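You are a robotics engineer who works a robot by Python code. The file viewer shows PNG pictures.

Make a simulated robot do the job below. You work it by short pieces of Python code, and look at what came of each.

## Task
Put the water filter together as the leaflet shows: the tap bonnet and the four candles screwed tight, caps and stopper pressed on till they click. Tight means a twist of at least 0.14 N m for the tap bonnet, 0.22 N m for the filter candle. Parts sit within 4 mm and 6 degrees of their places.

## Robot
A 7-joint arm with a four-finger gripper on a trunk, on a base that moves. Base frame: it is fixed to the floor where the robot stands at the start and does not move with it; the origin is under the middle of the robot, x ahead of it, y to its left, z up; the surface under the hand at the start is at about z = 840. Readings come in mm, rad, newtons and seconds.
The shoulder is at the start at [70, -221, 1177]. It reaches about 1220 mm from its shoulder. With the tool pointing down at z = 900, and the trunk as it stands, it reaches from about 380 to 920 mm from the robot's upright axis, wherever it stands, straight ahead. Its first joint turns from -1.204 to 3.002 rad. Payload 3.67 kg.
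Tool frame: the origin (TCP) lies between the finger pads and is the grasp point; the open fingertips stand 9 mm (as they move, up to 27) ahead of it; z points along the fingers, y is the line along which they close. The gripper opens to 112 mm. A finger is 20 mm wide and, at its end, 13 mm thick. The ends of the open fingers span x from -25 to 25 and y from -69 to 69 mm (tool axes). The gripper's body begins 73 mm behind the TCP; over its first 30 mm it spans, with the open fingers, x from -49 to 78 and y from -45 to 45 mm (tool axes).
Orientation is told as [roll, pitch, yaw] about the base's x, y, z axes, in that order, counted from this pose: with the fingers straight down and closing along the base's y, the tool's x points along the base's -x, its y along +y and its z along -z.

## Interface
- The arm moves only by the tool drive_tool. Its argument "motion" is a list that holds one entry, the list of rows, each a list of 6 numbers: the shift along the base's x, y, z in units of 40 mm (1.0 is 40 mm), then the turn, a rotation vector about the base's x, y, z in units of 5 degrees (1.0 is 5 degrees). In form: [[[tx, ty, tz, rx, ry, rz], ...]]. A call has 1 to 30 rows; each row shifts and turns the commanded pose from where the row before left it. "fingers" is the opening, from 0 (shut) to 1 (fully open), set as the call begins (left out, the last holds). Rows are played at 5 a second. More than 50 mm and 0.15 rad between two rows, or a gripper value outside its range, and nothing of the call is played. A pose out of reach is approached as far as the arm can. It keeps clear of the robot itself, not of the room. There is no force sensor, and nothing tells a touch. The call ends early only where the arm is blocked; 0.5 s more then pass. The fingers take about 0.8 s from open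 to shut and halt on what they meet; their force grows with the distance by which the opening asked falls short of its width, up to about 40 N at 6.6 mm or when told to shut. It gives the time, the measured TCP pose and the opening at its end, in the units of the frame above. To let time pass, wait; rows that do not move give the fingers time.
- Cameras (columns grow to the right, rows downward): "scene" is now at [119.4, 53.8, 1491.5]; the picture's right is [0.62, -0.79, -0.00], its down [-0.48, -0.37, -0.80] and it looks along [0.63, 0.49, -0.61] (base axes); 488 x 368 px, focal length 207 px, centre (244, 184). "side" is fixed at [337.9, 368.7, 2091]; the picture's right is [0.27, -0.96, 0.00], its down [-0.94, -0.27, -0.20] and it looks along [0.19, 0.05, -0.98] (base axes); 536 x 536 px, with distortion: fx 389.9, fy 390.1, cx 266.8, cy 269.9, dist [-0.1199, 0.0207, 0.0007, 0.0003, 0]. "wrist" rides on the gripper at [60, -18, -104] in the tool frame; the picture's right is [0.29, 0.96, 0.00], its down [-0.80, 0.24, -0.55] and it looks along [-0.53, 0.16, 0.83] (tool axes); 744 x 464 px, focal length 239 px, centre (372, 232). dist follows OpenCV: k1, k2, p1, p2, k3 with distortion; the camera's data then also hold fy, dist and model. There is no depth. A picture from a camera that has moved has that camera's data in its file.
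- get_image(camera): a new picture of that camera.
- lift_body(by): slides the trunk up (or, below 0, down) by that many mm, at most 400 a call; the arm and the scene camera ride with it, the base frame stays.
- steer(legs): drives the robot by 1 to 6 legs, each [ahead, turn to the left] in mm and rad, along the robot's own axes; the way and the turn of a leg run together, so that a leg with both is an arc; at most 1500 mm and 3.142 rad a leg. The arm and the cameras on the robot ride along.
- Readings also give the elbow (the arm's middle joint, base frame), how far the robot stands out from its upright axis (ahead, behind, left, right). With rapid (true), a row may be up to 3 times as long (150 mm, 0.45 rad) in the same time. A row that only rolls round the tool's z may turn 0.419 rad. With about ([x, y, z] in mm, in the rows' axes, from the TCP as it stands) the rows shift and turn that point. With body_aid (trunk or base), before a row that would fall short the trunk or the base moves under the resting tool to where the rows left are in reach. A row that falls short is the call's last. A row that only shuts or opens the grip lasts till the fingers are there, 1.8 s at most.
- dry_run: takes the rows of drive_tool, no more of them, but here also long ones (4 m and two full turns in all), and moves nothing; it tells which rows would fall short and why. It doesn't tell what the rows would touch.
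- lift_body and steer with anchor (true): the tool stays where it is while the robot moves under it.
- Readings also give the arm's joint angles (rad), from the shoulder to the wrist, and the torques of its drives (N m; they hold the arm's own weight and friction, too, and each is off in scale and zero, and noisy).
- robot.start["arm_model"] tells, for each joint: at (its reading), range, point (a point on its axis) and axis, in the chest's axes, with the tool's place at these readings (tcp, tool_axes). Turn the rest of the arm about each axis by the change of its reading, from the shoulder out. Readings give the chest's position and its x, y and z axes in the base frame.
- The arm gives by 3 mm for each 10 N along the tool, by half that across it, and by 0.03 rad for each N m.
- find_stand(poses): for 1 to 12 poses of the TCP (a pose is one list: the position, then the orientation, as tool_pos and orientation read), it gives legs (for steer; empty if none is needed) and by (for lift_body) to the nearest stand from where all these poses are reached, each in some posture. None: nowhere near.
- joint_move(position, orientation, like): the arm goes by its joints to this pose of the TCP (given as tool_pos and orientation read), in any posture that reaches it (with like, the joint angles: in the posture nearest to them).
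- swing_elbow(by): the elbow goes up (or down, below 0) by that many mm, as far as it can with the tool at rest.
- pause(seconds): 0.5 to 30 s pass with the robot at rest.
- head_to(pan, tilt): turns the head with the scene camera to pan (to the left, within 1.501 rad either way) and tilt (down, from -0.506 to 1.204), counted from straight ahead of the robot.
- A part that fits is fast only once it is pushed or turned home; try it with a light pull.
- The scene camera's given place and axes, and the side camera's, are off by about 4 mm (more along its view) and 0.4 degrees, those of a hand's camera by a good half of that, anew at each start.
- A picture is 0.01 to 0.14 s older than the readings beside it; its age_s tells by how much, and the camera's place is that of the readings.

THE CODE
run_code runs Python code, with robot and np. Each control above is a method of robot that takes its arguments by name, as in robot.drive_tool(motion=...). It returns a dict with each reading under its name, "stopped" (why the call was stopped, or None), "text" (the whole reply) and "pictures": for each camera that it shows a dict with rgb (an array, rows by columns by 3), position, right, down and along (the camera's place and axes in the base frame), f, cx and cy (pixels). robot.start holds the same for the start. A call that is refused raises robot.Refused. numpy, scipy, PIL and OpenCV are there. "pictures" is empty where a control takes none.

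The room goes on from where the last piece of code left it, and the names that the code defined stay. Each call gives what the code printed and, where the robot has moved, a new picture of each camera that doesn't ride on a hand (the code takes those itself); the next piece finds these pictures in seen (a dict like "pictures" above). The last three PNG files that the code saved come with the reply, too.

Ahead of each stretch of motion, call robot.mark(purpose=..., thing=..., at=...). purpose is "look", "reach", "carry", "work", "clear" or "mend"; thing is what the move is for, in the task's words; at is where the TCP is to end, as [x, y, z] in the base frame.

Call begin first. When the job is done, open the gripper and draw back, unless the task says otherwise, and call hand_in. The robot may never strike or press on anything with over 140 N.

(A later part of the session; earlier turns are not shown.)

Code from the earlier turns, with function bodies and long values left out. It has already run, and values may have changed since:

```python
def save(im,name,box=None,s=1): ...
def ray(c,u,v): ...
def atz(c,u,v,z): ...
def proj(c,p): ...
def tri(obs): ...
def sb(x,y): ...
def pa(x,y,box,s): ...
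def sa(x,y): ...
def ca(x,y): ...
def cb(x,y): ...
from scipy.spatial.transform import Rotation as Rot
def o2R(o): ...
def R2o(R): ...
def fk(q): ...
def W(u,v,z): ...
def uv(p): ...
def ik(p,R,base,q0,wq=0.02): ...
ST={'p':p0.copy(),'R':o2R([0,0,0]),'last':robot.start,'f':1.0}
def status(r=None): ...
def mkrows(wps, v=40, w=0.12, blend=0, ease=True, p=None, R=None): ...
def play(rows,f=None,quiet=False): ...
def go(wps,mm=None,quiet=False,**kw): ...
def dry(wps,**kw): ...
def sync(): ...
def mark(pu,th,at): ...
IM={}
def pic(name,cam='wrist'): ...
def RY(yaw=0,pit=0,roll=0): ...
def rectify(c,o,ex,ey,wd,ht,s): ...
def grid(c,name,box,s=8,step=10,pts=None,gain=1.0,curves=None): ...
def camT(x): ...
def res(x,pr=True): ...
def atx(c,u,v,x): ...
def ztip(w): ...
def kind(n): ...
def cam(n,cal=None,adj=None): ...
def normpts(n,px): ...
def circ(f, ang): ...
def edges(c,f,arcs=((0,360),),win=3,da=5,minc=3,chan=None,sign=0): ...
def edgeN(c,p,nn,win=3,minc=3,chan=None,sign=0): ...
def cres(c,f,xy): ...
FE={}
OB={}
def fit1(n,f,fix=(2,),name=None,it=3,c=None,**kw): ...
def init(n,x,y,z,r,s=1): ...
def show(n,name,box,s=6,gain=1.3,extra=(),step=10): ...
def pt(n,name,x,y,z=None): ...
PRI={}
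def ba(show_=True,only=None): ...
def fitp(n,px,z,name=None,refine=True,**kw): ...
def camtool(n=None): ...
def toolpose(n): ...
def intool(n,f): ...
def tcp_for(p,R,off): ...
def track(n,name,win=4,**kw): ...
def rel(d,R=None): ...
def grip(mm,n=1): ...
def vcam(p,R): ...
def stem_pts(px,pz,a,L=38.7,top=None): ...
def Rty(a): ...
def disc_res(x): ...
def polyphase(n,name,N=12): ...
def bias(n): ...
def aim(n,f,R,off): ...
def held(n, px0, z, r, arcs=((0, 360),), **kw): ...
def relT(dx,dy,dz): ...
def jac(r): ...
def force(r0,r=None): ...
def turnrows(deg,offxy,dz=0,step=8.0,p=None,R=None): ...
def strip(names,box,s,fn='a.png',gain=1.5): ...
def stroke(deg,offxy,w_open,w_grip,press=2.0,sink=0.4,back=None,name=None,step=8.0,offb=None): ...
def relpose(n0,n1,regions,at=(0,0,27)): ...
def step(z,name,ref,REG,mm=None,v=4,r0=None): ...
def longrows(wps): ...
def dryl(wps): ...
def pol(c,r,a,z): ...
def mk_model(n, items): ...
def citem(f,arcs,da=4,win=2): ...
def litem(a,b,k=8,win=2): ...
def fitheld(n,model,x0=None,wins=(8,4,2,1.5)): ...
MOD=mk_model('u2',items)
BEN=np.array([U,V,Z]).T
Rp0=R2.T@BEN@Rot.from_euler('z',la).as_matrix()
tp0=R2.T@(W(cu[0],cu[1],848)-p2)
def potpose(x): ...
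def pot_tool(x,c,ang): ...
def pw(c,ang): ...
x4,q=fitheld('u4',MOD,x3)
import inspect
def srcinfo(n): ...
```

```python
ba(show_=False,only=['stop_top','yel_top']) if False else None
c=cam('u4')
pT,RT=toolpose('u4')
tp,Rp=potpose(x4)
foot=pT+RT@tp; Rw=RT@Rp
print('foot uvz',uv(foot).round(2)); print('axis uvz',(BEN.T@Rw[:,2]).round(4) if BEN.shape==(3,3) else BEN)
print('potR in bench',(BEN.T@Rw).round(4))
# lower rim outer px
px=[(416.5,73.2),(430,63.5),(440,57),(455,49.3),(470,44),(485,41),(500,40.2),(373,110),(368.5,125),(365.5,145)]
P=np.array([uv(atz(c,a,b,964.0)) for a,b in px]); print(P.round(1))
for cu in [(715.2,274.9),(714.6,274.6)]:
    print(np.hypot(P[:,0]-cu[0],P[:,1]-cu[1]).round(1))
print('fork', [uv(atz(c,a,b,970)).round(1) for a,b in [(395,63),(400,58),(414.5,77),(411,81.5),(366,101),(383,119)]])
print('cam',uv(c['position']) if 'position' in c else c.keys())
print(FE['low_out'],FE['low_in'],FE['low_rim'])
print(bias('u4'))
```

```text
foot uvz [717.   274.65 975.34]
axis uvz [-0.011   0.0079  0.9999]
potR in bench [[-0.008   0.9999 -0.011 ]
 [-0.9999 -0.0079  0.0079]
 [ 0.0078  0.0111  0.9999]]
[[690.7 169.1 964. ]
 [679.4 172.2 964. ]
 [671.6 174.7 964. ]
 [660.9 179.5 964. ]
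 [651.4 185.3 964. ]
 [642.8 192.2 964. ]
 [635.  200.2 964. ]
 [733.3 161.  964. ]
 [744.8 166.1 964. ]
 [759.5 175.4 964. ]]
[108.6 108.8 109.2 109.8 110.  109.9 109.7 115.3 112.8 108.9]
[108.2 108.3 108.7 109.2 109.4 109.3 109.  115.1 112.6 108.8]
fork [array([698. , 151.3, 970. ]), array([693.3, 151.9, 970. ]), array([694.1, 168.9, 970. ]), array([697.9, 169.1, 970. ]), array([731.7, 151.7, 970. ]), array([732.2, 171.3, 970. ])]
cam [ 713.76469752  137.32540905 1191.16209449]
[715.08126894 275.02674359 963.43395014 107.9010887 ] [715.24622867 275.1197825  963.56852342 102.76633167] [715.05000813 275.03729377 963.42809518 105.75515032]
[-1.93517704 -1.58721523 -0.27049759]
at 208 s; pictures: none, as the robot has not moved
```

```python
def potnow(n,x):
    pT,RT=toolpose(n); tp,Rp=potpose(x)
    return pT+RT@tp, RT@Rp
def corr(n,x,tgt):
    foot,Rw=potnow(n,x)
    a=Rw[:,2]; ax=np.cross(a,[0,0,1.0]); dRm=Rot.from_rotvec(ax).as_matrix()
    p=W(*tgt)+dRm@(IM[n]['cmd_p']-foot); R=dRm@IM[n]['cmd_R']
    return p,R
p1,R1=corr('u4',x4,(714.4,274.2,966.0))
print(uv(p1),uv(ST['p']))
mark('carry','upper pot',p1+np.array([0,0,-13.]))
r_h=ST['last']
go([(p1,R1)],v=20)
pic('u5'); status()
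REGP=None
x5=fitheld('u5',MOD,x4)
print(x5)
track('u5','stop_top'); track('u5','yel_top')
foot,Rw=potnow('u5',x5); print(uv(foot).round(2),(BEN.T@Rw).round(4))
show('u5','a.png',(330,0,540,170),s=7,gain=1.6)
```

```text
[ 756.97604095  179.1885844  1078.07242454] [ 758.32894792  180.52454742 1088.6190404 ]
t 209.1 uvz [ 759.1  179.4 1080.4] cmd [ 757.   179.2 1078.1] o [ 0.04  -0.002  0.739] dR [ 0.002 -0.001 -0.003] open 7.3 stopped None
  q [2.07, 1.08, 0.937, 2.023, -1.408, -1.286, 0.524] tq [38.86, -13.96, 20.55, -4.12, 0.85, 0.69, -0.04] chest z 1310.9
t 209.1 uvz [ 759.1  179.4 1080.4] cmd [ 757.   179.2 1078.1] o [ 0.04  -0.002  0.739] dR [ 0.002 -0.001 -0.003] open 7.3 stopped None
  q [2.07, 1.08, 0.937, 2.023, -1.408, -1.286, 0.524] tq [38.86, -13.96, 20.55, -4.12, 0.85, 0.69, -0.04] chest z 1310.9
u5 t [0.31 1.1  0.42] rot deg [2.06 0.15 0.09] inl 74 / 105 med 0.3
(array([0.30586465, 1.09537534, 0.41989841, 3.59279232, 0.26677789, 0.15371759]), array([[592.21463519, 375.24058045],
       [723.86997367, 317.83254754],
       [676.63956849,   8.56127163],
       [652.35284694,  14.26427199],
       [628.27186328,  22.02469198],
       [604.40570614,  30.751197  ],
       [581.21967069,  40.95566405],
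       [558.59249678,  51.67030782],
       [537.01551422,  63.45678353],
       [516.30628048,  75.52292327],
       [496.94084968,  88.3578247 ],
       [478.78194815, 101.43326486],
       [461.86238587, 114.60787116],
       [446.41651806, 128.01526105],
       [432.0296955 , 141.073071  ],
       [419.60513942, 154.62079684],
       [354.36000247, 270.38594805],
       [354.46650066, 279.24026185],
       [353.60885202, 287.51675486],
       [354.27710624, 295.33535884],
       [354.94954158, 302.75968777],
       [356.35478606, 309.73461229],
       [523.53418792,  94.60308643],
       [505.43844959, 106.002425  ],
       [365.59463771, 286.01041939],
       [365.35910326, 293.57204553],
       [365.39105554, 300.7717078 ],
       [366.23521493, 307.57507536],
       [364.83706867, 314.75701782],
       [490.80466769, 253.22766025],
       [497.98914087, 250.23918923],
       [506.72446002, 250.19163495],
       [513.60428292, 245.54607403],
       [520.25321019, 240.41518468],
       [527.23774322, 235.67957216],
       [534.09625264, 230.53408755],
       [540.89571195, 225.08305018],
       [546.91212743, 218.60074161],
       [552.89340485, 211.98451324],
       [558.59921716, 205.0064586 ],
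       [563.86575527, 197.58703135],
       [568.57592887, 189.7257775 ],
       [572.62881768, 181.45928269],
       [576.26988284, 172.97711595],
       [579.12116198, 164.18393986],
       [581.4433103 , 155.23160746],
       [582.69931006, 146.08195818],
       [583.00592214, 136.88613391],
       [582.63554507, 127.71427579],
       [581.18516662, 118.65796109],
       [578.64693827, 109.83825194],
       [574.91116655, 101.42929864],
       [570.07300108,  93.53531996],
       [374.77263645,  61.49688001],
       [372.57772828,  64.54036762],
       [370.35387894,  67.58255197],
       [368.12694984,  70.64303578],
       [365.85702445,  73.69197758],
       [363.62947021,  76.79360518],
       [361.39671366,  79.91230392],
       [359.15329423,  83.04411501],
       [361.00731355,  94.47728144],
       [364.20703029,  97.61233702],
       [367.25355326, 100.78363824],
       [370.49434954, 103.64996618],
       [373.43336229, 106.70605542],
       [376.26631752, 109.76093585],
       [379.18972686, 112.62240953],
       [382.007117  , 115.488153  ],
       [390.10490083, 115.10093425],
       [392.35397322, 112.51197488],
       [394.47535322, 109.77418422],
       [396.79872975, 107.16405231],
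       [399.14296699, 104.52884177],
       [401.40506689, 101.7811546 ],
       [403.84503973,  99.13945154],
       [406.22555564,  96.403106  ],
       [405.00032493,  86.82102678],
       [402.19414583,  83.32504649],
       [399.12093331,  80.04101395],
       [396.11768303,  76.668372  ],
       [393.17007819,  73.21978481],
       [389.99303771,  69.94881869],
       [387.23321332,  66.27991295],
       [384.13995865,  62.88073174],
       [536.11378966, 194.22483811],
       [538.3716334 , 194.53120815],
       [540.83316767, 193.92523244],
       [543.21670357, 192.67546272],
       [545.12807209, 190.76598413],
       [546.39661675, 188.57012903],
       [546.51950713, 186.3358377 ],
       [545.89998077, 184.71545299],
       [544.81449035, 183.88104701],
       [543.44147561, 183.72883295],
       [464.3428575 , 246.08415775],
       [466.53400349, 246.0930641 ],
       [468.67926564, 245.3966551 ],
       [470.48875879, 244.09218765],
       [471.45097618, 242.19234953],
       [471.95470672, 240.57679388],
       [471.92658573, 239.23267191],
       [471.40764616, 238.22970917],
       [470.81071145, 237.01320671],
       [469.46565064, 235.75212127]]))
u5 stop_top [ 913.19 -125.37  858.58   29.16] n 52 / 52 rms 0.23
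u5 yel_top [972.39 -52.08 858.06  19.58] n 72 / 72 rms 0.21
Traceback (most recent call last):
  File "code92", line 19, in <module>
    foot,Rw=potnow('u5',x5); print(uv(foot).round(2),(BEN.T@Rw).round(4))
            ~~~~~~^^^^^^^^^
  File "code92", line 2, in potnow
    pT,RT=toolpose(n); tp,Rp=potpose(x)
                             ~~~~~~~^^^
  File "code87", line 8, in potpose
    def potpose(x): Q=Rot.from_rotvec(x[3:]/100).as_matrix();return Q@tp0+x[:3],Q@Rp0
                                      ~~~~~^~~~
TypeError: unsupported operand type(s) for /: 'tuple' and 'int'
at 209 s; pictures: scene, side
```

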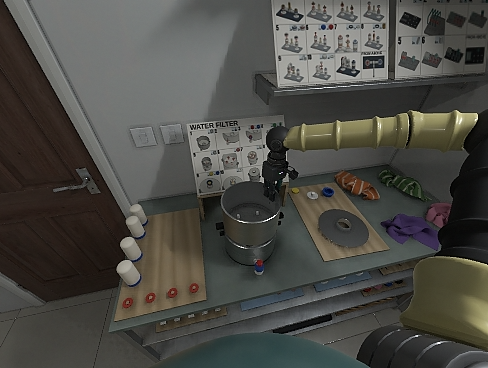

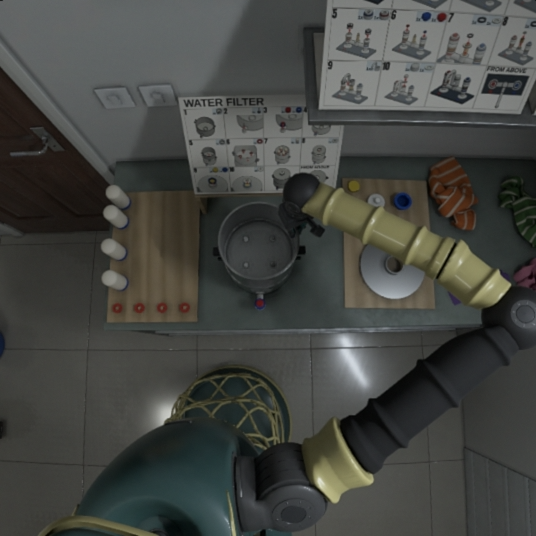

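```python
x5=x5[0]
foot,Rw=potnow('u5',x5); print(uv(foot).round(2),(BEN.T@Rw).round(4))
print(force(r_h))
c=cam('u5')
show('u5','a.png',(330,0,540,170),s=7,gain=1.6)
s=robot.get_image(camera='scene')['pictures']['scene']
grid(s,'b.png',(205,170,305,290),s=9,gain=1.4)
```

```text
[713.91 274.22 968.26] [[-0.0061  1.      0.0077]
 [-1.     -0.006  -0.0055]
 [-0.0055 -0.0078  1.    ]]
[ 0.1 -0.3 -0.5]
at 209 s; pictures: a.png, b.png
```

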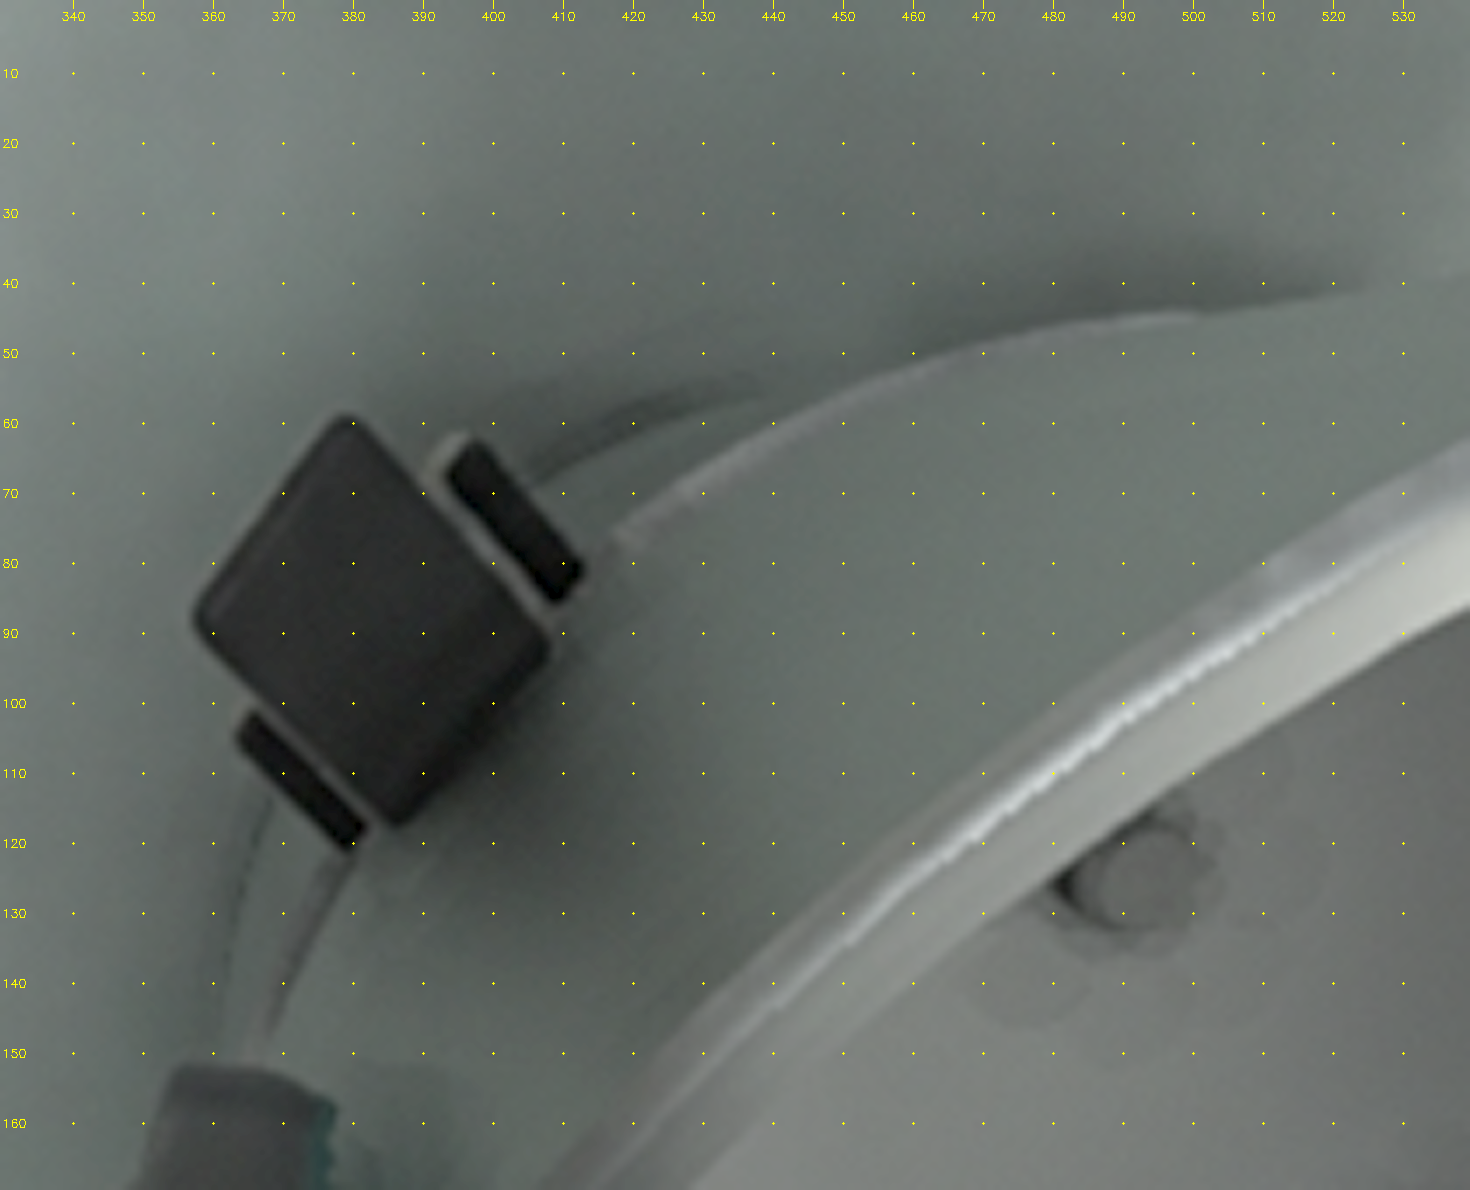

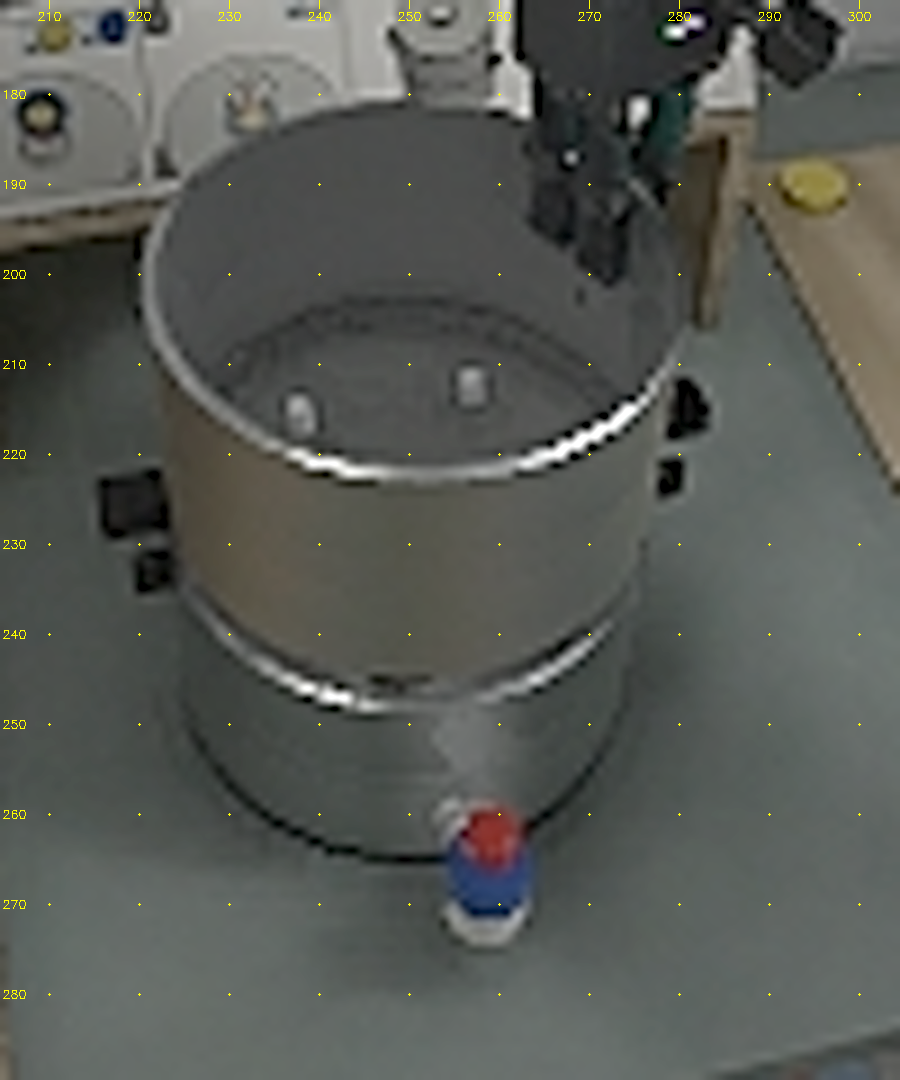

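```python
r_h=ST['last']
go([rel((0.3,0,-8))],v=12)
pic('u6'); print(force(r_h))
x6=fitheld('u6',MOD,x5)[0]
foot,Rw=potnow('u6',x6); print(uv(foot).round(2),(BEN.T@Rw).round(4))
track('u6','stop_top'); track('u6','yel_top')
show('u6','a.png',(330,0,540,170),s=6,gain=1.6)
s=robot.get_image(camera='scene')['pictures']['scene']
grid(s,'b.png',(205,170,305,290),s=8,gain=1.4)
```

```text
t 209.6 uvz [ 761.2  181.3 1074.9] cmd [ 757.3  179.2 1070.1] o [0.038 0.001 0.735] dR [-0.001 -0.    -0.007] open 7.3 stopped None
  q [2.063, 1.075, 0.934, 2.018, -1.41, -1.281, 0.524] tq [31.32, -12.92, 16.06, -1.28, 0.87, 0.46, 0.0] chest z 1311.4
[ 2.  -0.4 10.3]
u6 t [0.34 1.11 0.46] rot deg [2.08 0.19 0.11] inl 69 / 105 med 0.32
[715.09 275.11 962.84] [[-0.009   0.9999  0.0106]
 [-1.     -0.009  -0.0031]
 [-0.003  -0.0106  0.9999]]
u6 stop_top [ 913.26 -124.36  858.58   29.12] n 46 / 49 rms 0.19
u6 yel_top [972.39 -51.3  858.06  19.54] n 72 / 72 rms 0.17
at 210 s; pictures: scene, side, a.png, b.png
```

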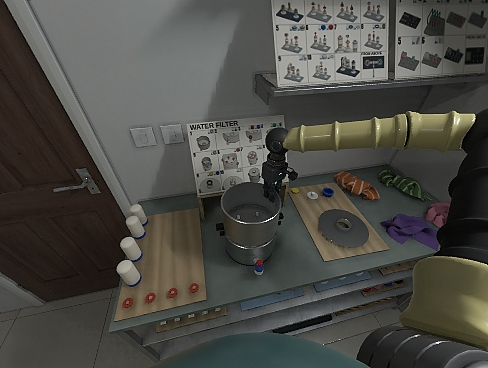

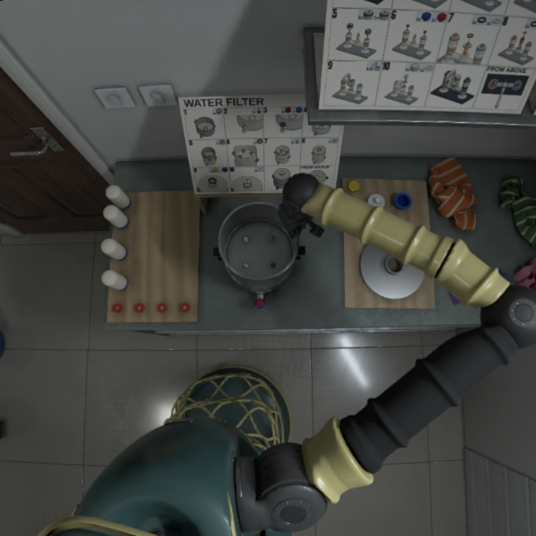

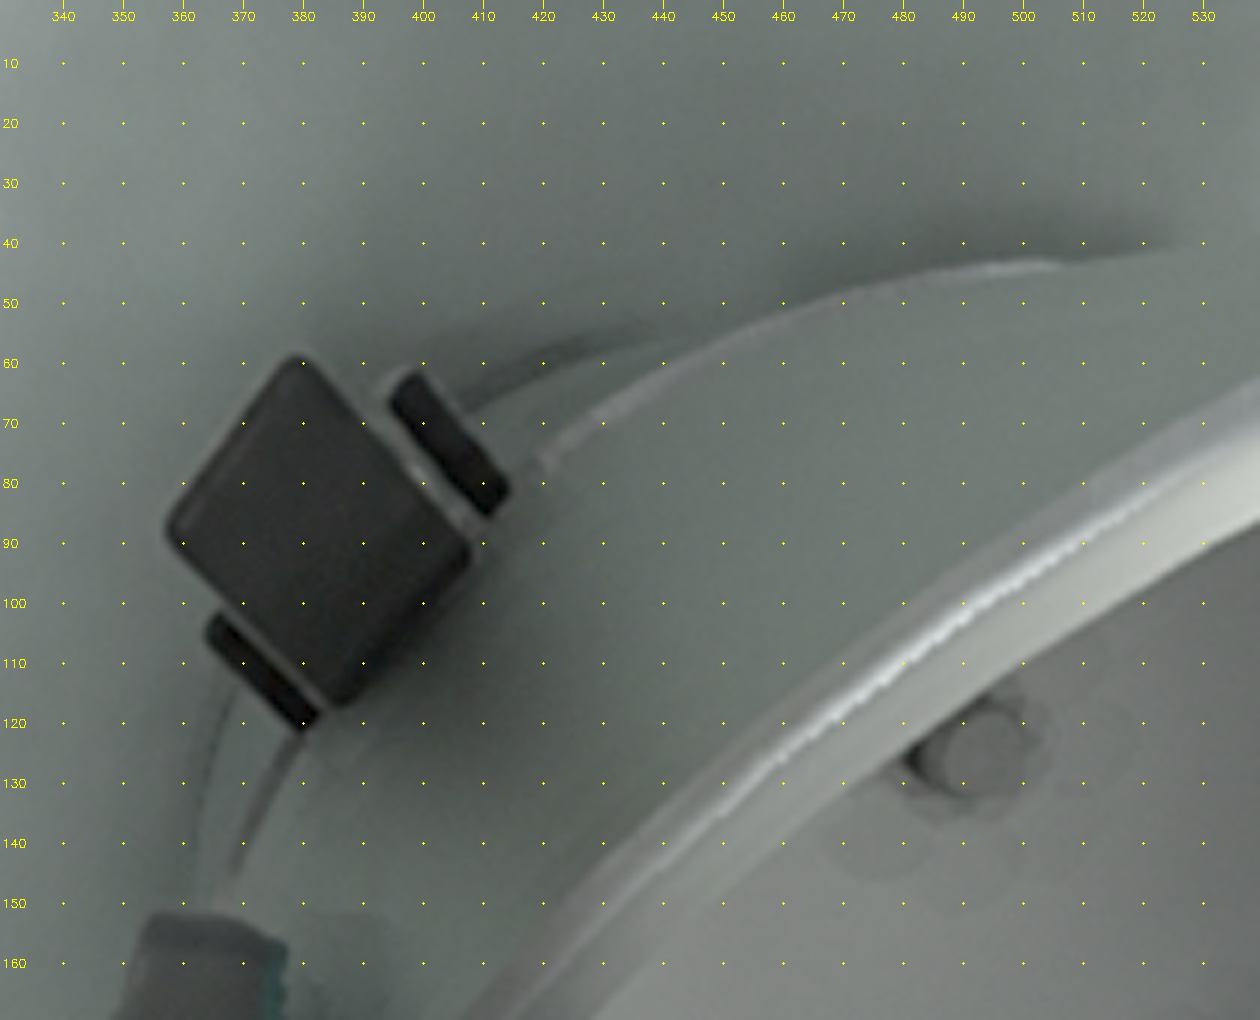

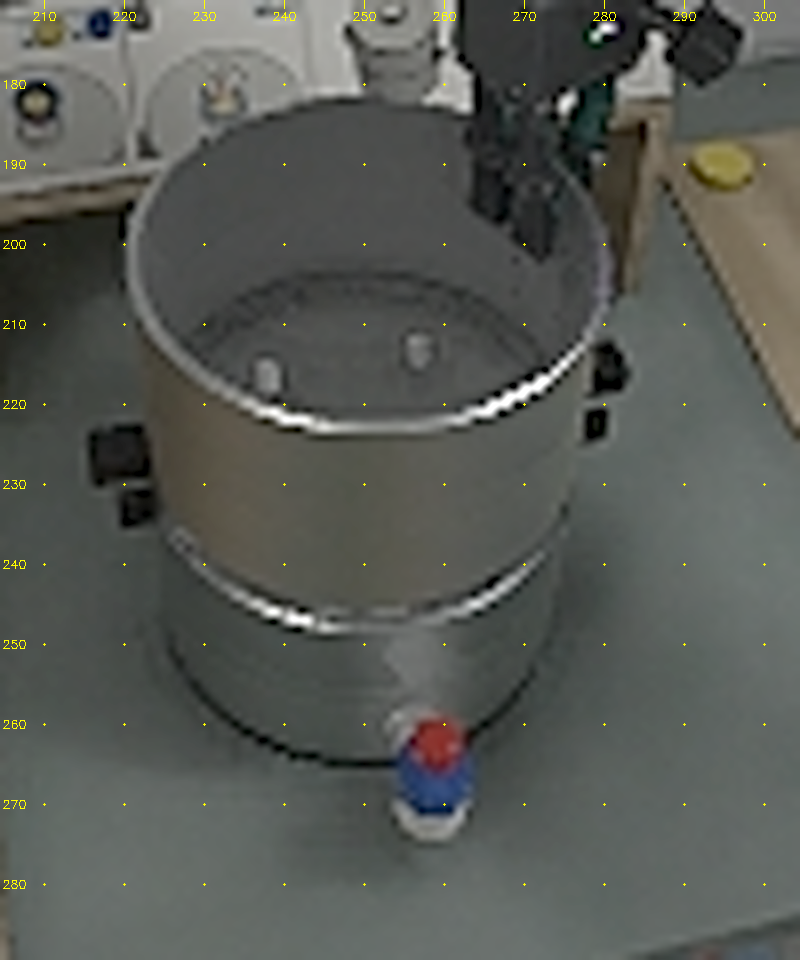

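```python
from scipy.ndimage import map_coordinates, gaussian_filter
def radprof(n,cen,z,angs,rs):
    c=cam(n); g=IM[n]['rgb'].astype(float).mean(2)
    out=[]
    for a in angs:
        P=[W(cen[0]+r*np.cos(np.radians(a)),cen[1]+r*np.sin(np.radians(a)),z) for r in rs]
        px=np.array([proj(c,p) for p in P]).reshape(len(rs),-1)
        out.append(map_coordinates(g,[px[:,1],px[:,0]],order=1))
    return np.array(out)
rs=np.arange(98,118,0.1); angs=np.arange(-150,-55,0.25)
from PIL import Image
ims=[]
for n,x in (('u4',x4),('u5',x5),('u6',x6)):
    foot,Rw=potnow(n,x); f=uv(foot)
    A=radprof(n,f,963.8,angs,rs).T[::-1]
    A=np.clip((A-40)*2.6,0,255).astype(np.uint8)
    A=np.repeat(np.repeat(A,1,0),3,1); A=np.stack([A]*3,2)
    for r in range(100,118,2):
        A[int((rs[-1]-r)/0.1),::30]=(255,255,0) if r!=108 else (255,0,0)
    ims.append(np.repeat(A,2,0))
    print(n,f.round(2))
Image.fromarray(np.vstack(ims)).save('a.png')
```

```text
u4 [717.   274.65 975.34]
u5 [713.91 274.22 968.26]
u6 [715.09 275.11 962.84]
at 210 s; pictures: a.png
```

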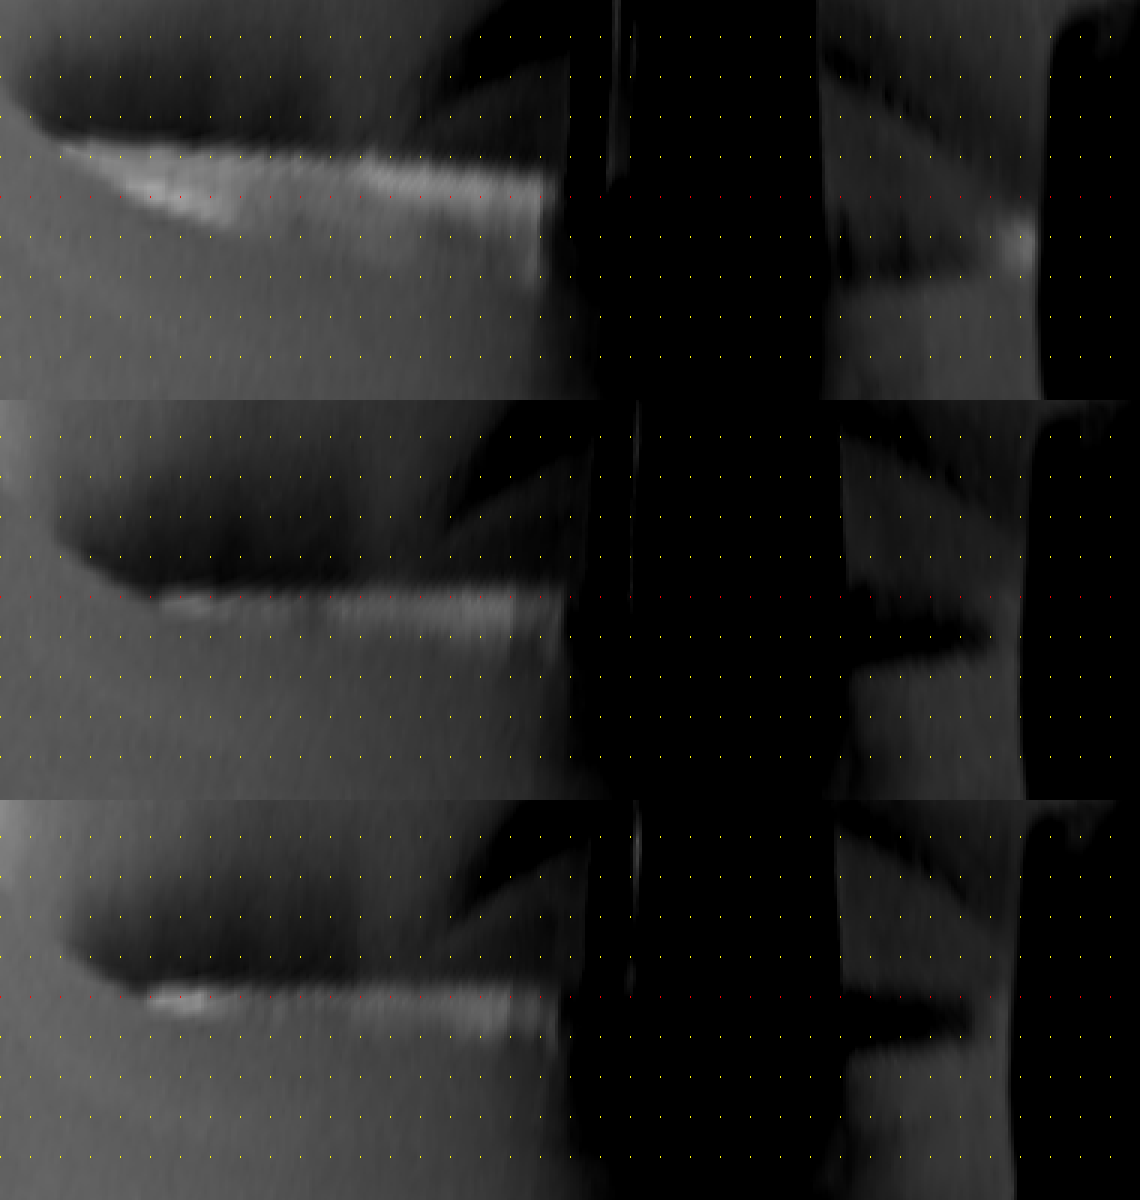

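```python
def tile(names,fn,s=1,gain=1.3,cols=2):
    ims=[np.clip(IM[n]['rgb'].astype(float)*gain,0,255).astype(np.uint8) for n in names]
    h=max(i.shape[0] for i in ims); w=max(i.shape[1] for i in ims)
    rows=(len(ims)+cols-1)//cols
    T=np.zeros((h*rows,w*cols,3),np.uint8)
    for k,i in enumerate(ims): T[(k//cols)*h:(k//cols)*h+i.shape[0],(k%cols)*w:(k%cols)*w+i.shape[1]]=i
    Image.fromarray(T).resize((int(w*cols*s),int(h*rows*s)),Image.LANCZOS).save(fn)
tile(['l0','l1','u0','u1','u3','g13'],'a.png',s=1.1)
```

```text
at 210 s; pictures: a.png
```

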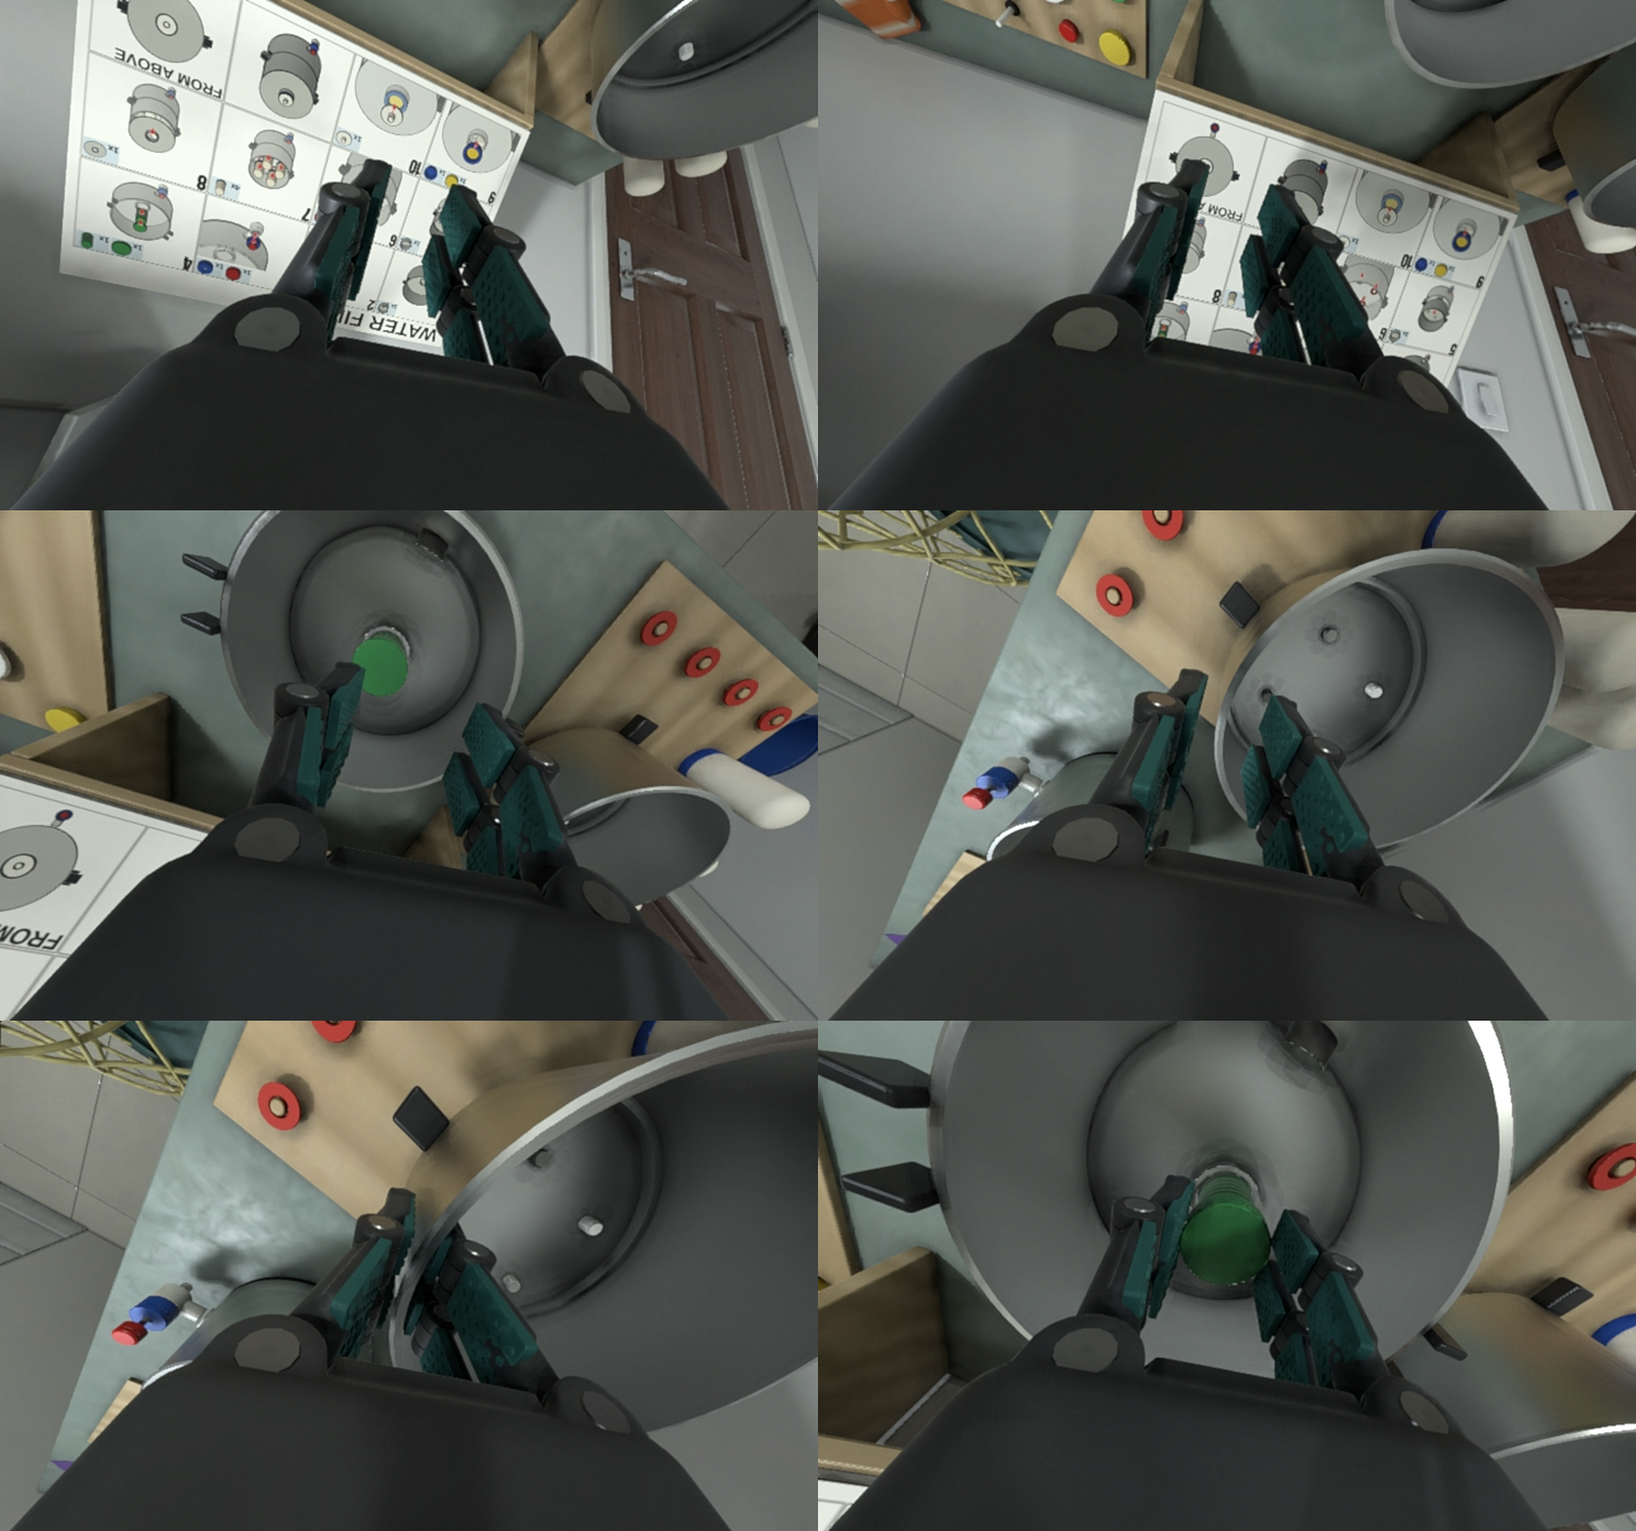

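```python
def crop(n,box,s,rot=0,gain=1.0):
    im=Image.fromarray(np.clip(IM[n]['rgb'].astype(float)*gain,0,255).astype(np.uint8)).crop(box)
    im=im.resize((im.width*s,im.height*s),Image.BICUBIC)
    return im.rotate(rot,expand=True) if rot else im
a=crop('l0',(215,15,315,115),7,180); b=crop('l0',(95,65,185,155),7,180); c_=crop('l1',(525,245,605,315),8,180); d=crop('l0',(205,105,295,185),7,180)
T=Image.new('RGB',(1400,1340)); T.paste(a,(0,0)); T.paste(b,(700,0)); T.paste(c_,(0,700)); T.paste(d,(700,700)); T.save('a.png')
for n in ['s1','s0','s2','s3','sc_p']:
    print(n,IM[n]['rgb'].shape)
crop('s3',(120,170,300,310),7,0,1.4).save('b.png')
```

```text
s1 (368, 488, 3)
s0 (368, 488, 3)
s2 (368, 488, 3)
s3 (368, 488, 3)
sc_p (368, 488, 3)
at 210 s; pictures: a.png, b.png
```

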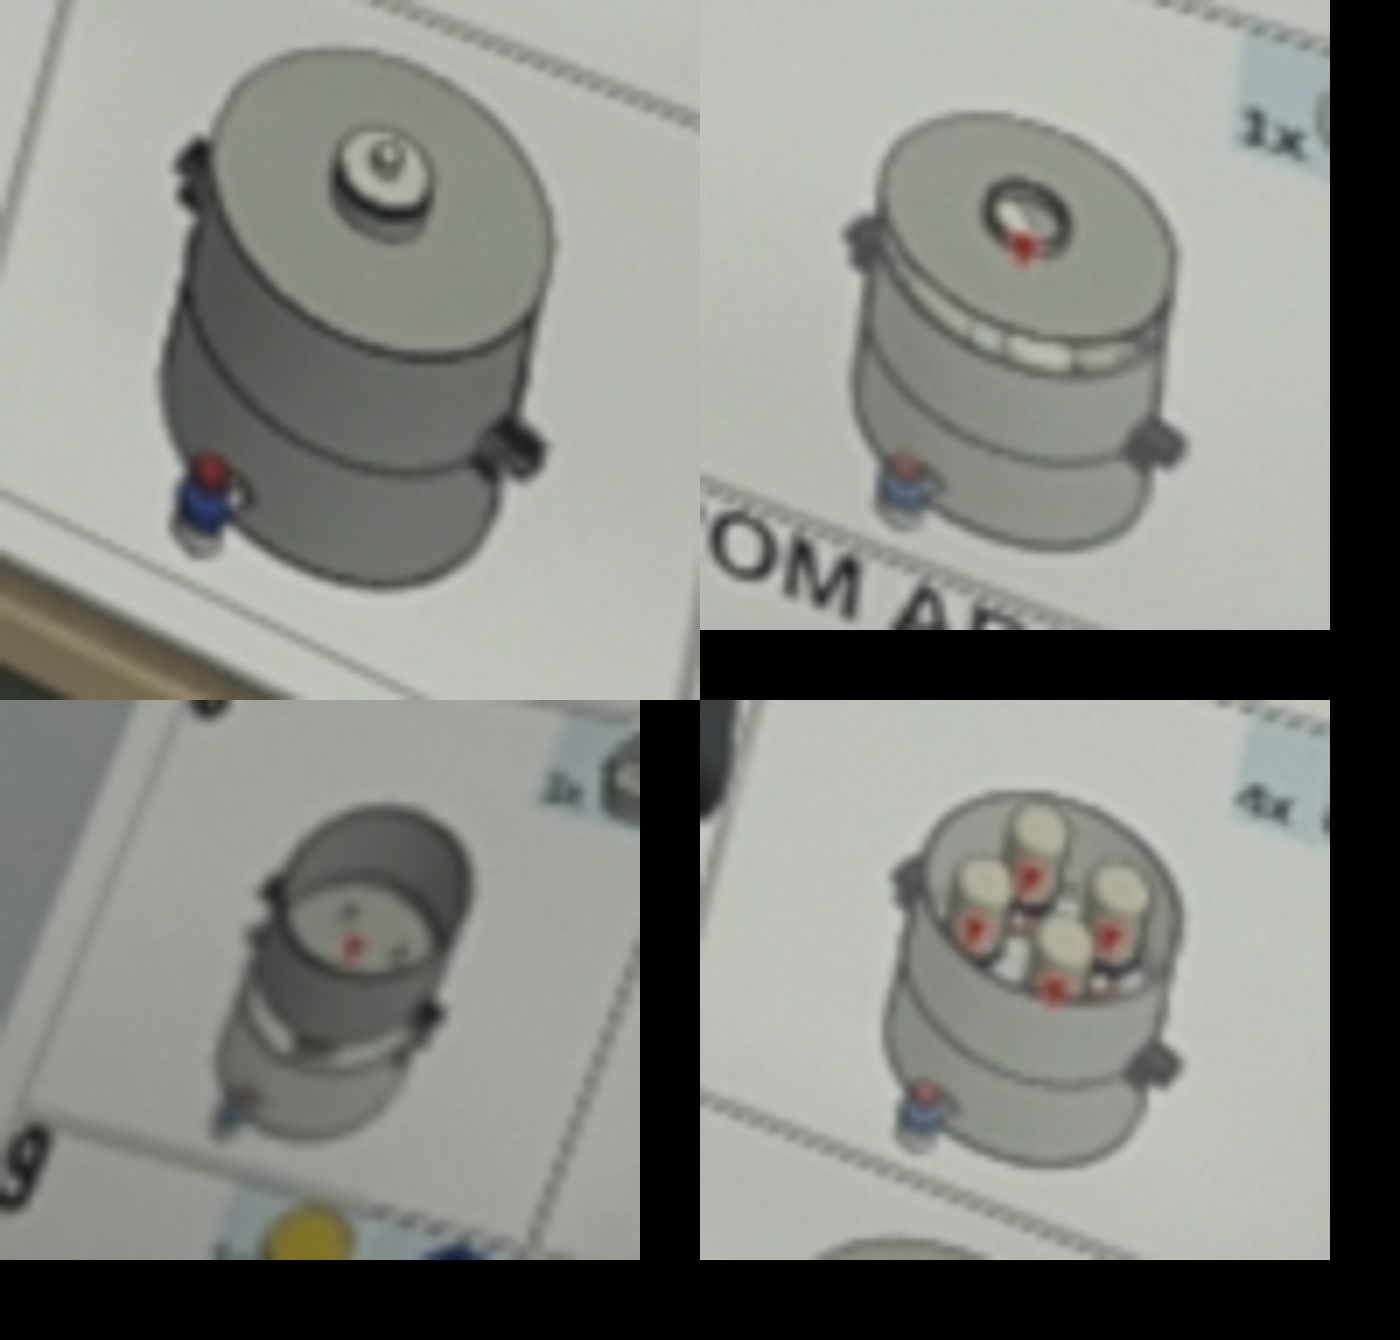

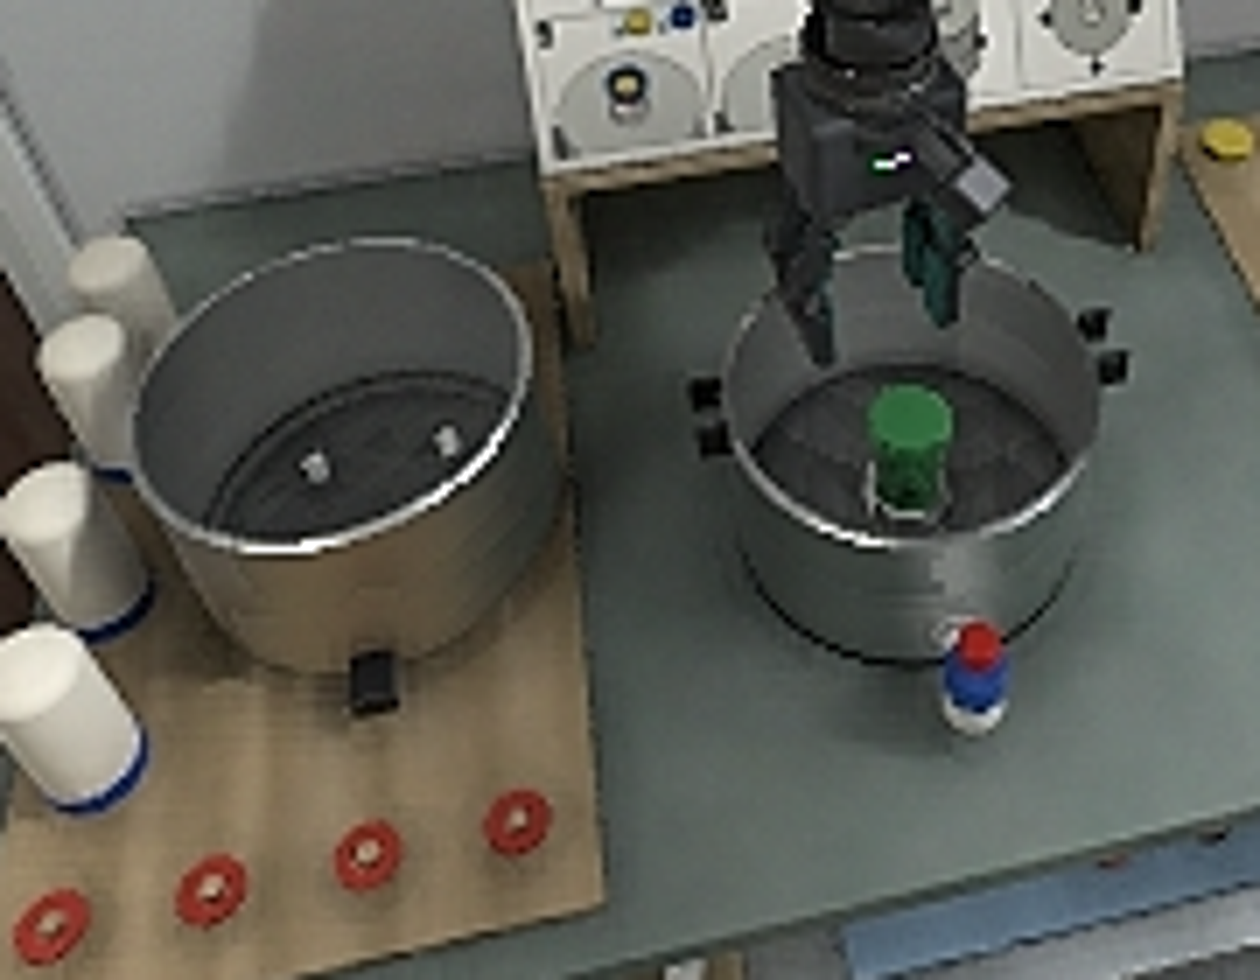

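```python
pic('s6','scene'); pic('d6','side')
c=cam('s6')
def box(u0,u1,v0,v1,z0,z1): return [W(a,b,z) for a in(u0,u1) for b in (v0,v1) for z in (z0,z1)]
def drawbox(n,boxes,bx,s,fn,gain=1.6,curves=()):
    from PIL import ImageDraw
    c=cam(n); im=crop(n,bx,s,0,gain); d=ImageDraw.Draw(im)
    T=lambda p:tuple(((np.array(proj(c,p)).ravel()+0.5-np.array(bx[:2]))*s).tolist())
    for B,col in boxes:
        for i in range(8):
            for k in (1,2,4):
                if not i&k: d.line([T(B[i]),T(B[i|k])],fill=col)
    for f,col in curves:
        for a in range(0,360,3):
            q=T(W(f[0]+f[3]*np.cos(np.radians(a)),f[1]+f[3]*np.sin(np.radians(a)),f[2])); d.ellipse([q[0]-1,q[1]-1,q[0]+1,q[1]+1],fill=col)
    im.save(fn); return im
bs=[(box(695.5,700,381,399,950,970),'yellow'),(box(730,734.5,381,399,950,970),'yellow'),(box(704,726,381,410,975,992),'red'),
(box(694.5,699,151,169,950,970),'yellow'),(box(729,733.5,151,169,950,970),'yellow'),(box(703,725,140,169,975,992),'red')]
drawbox('s6',bs,(205,175,295,270),14,'a.png',curves=[((715,275,963.5,108.5),'cyan'),((716.5,274.5,1097,108.5),'lime')])
crop('s6',(205,175,295,270),14,0,1.6).save('b.png')
```

```text
at 210 s; pictures: a.png, b.png
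```

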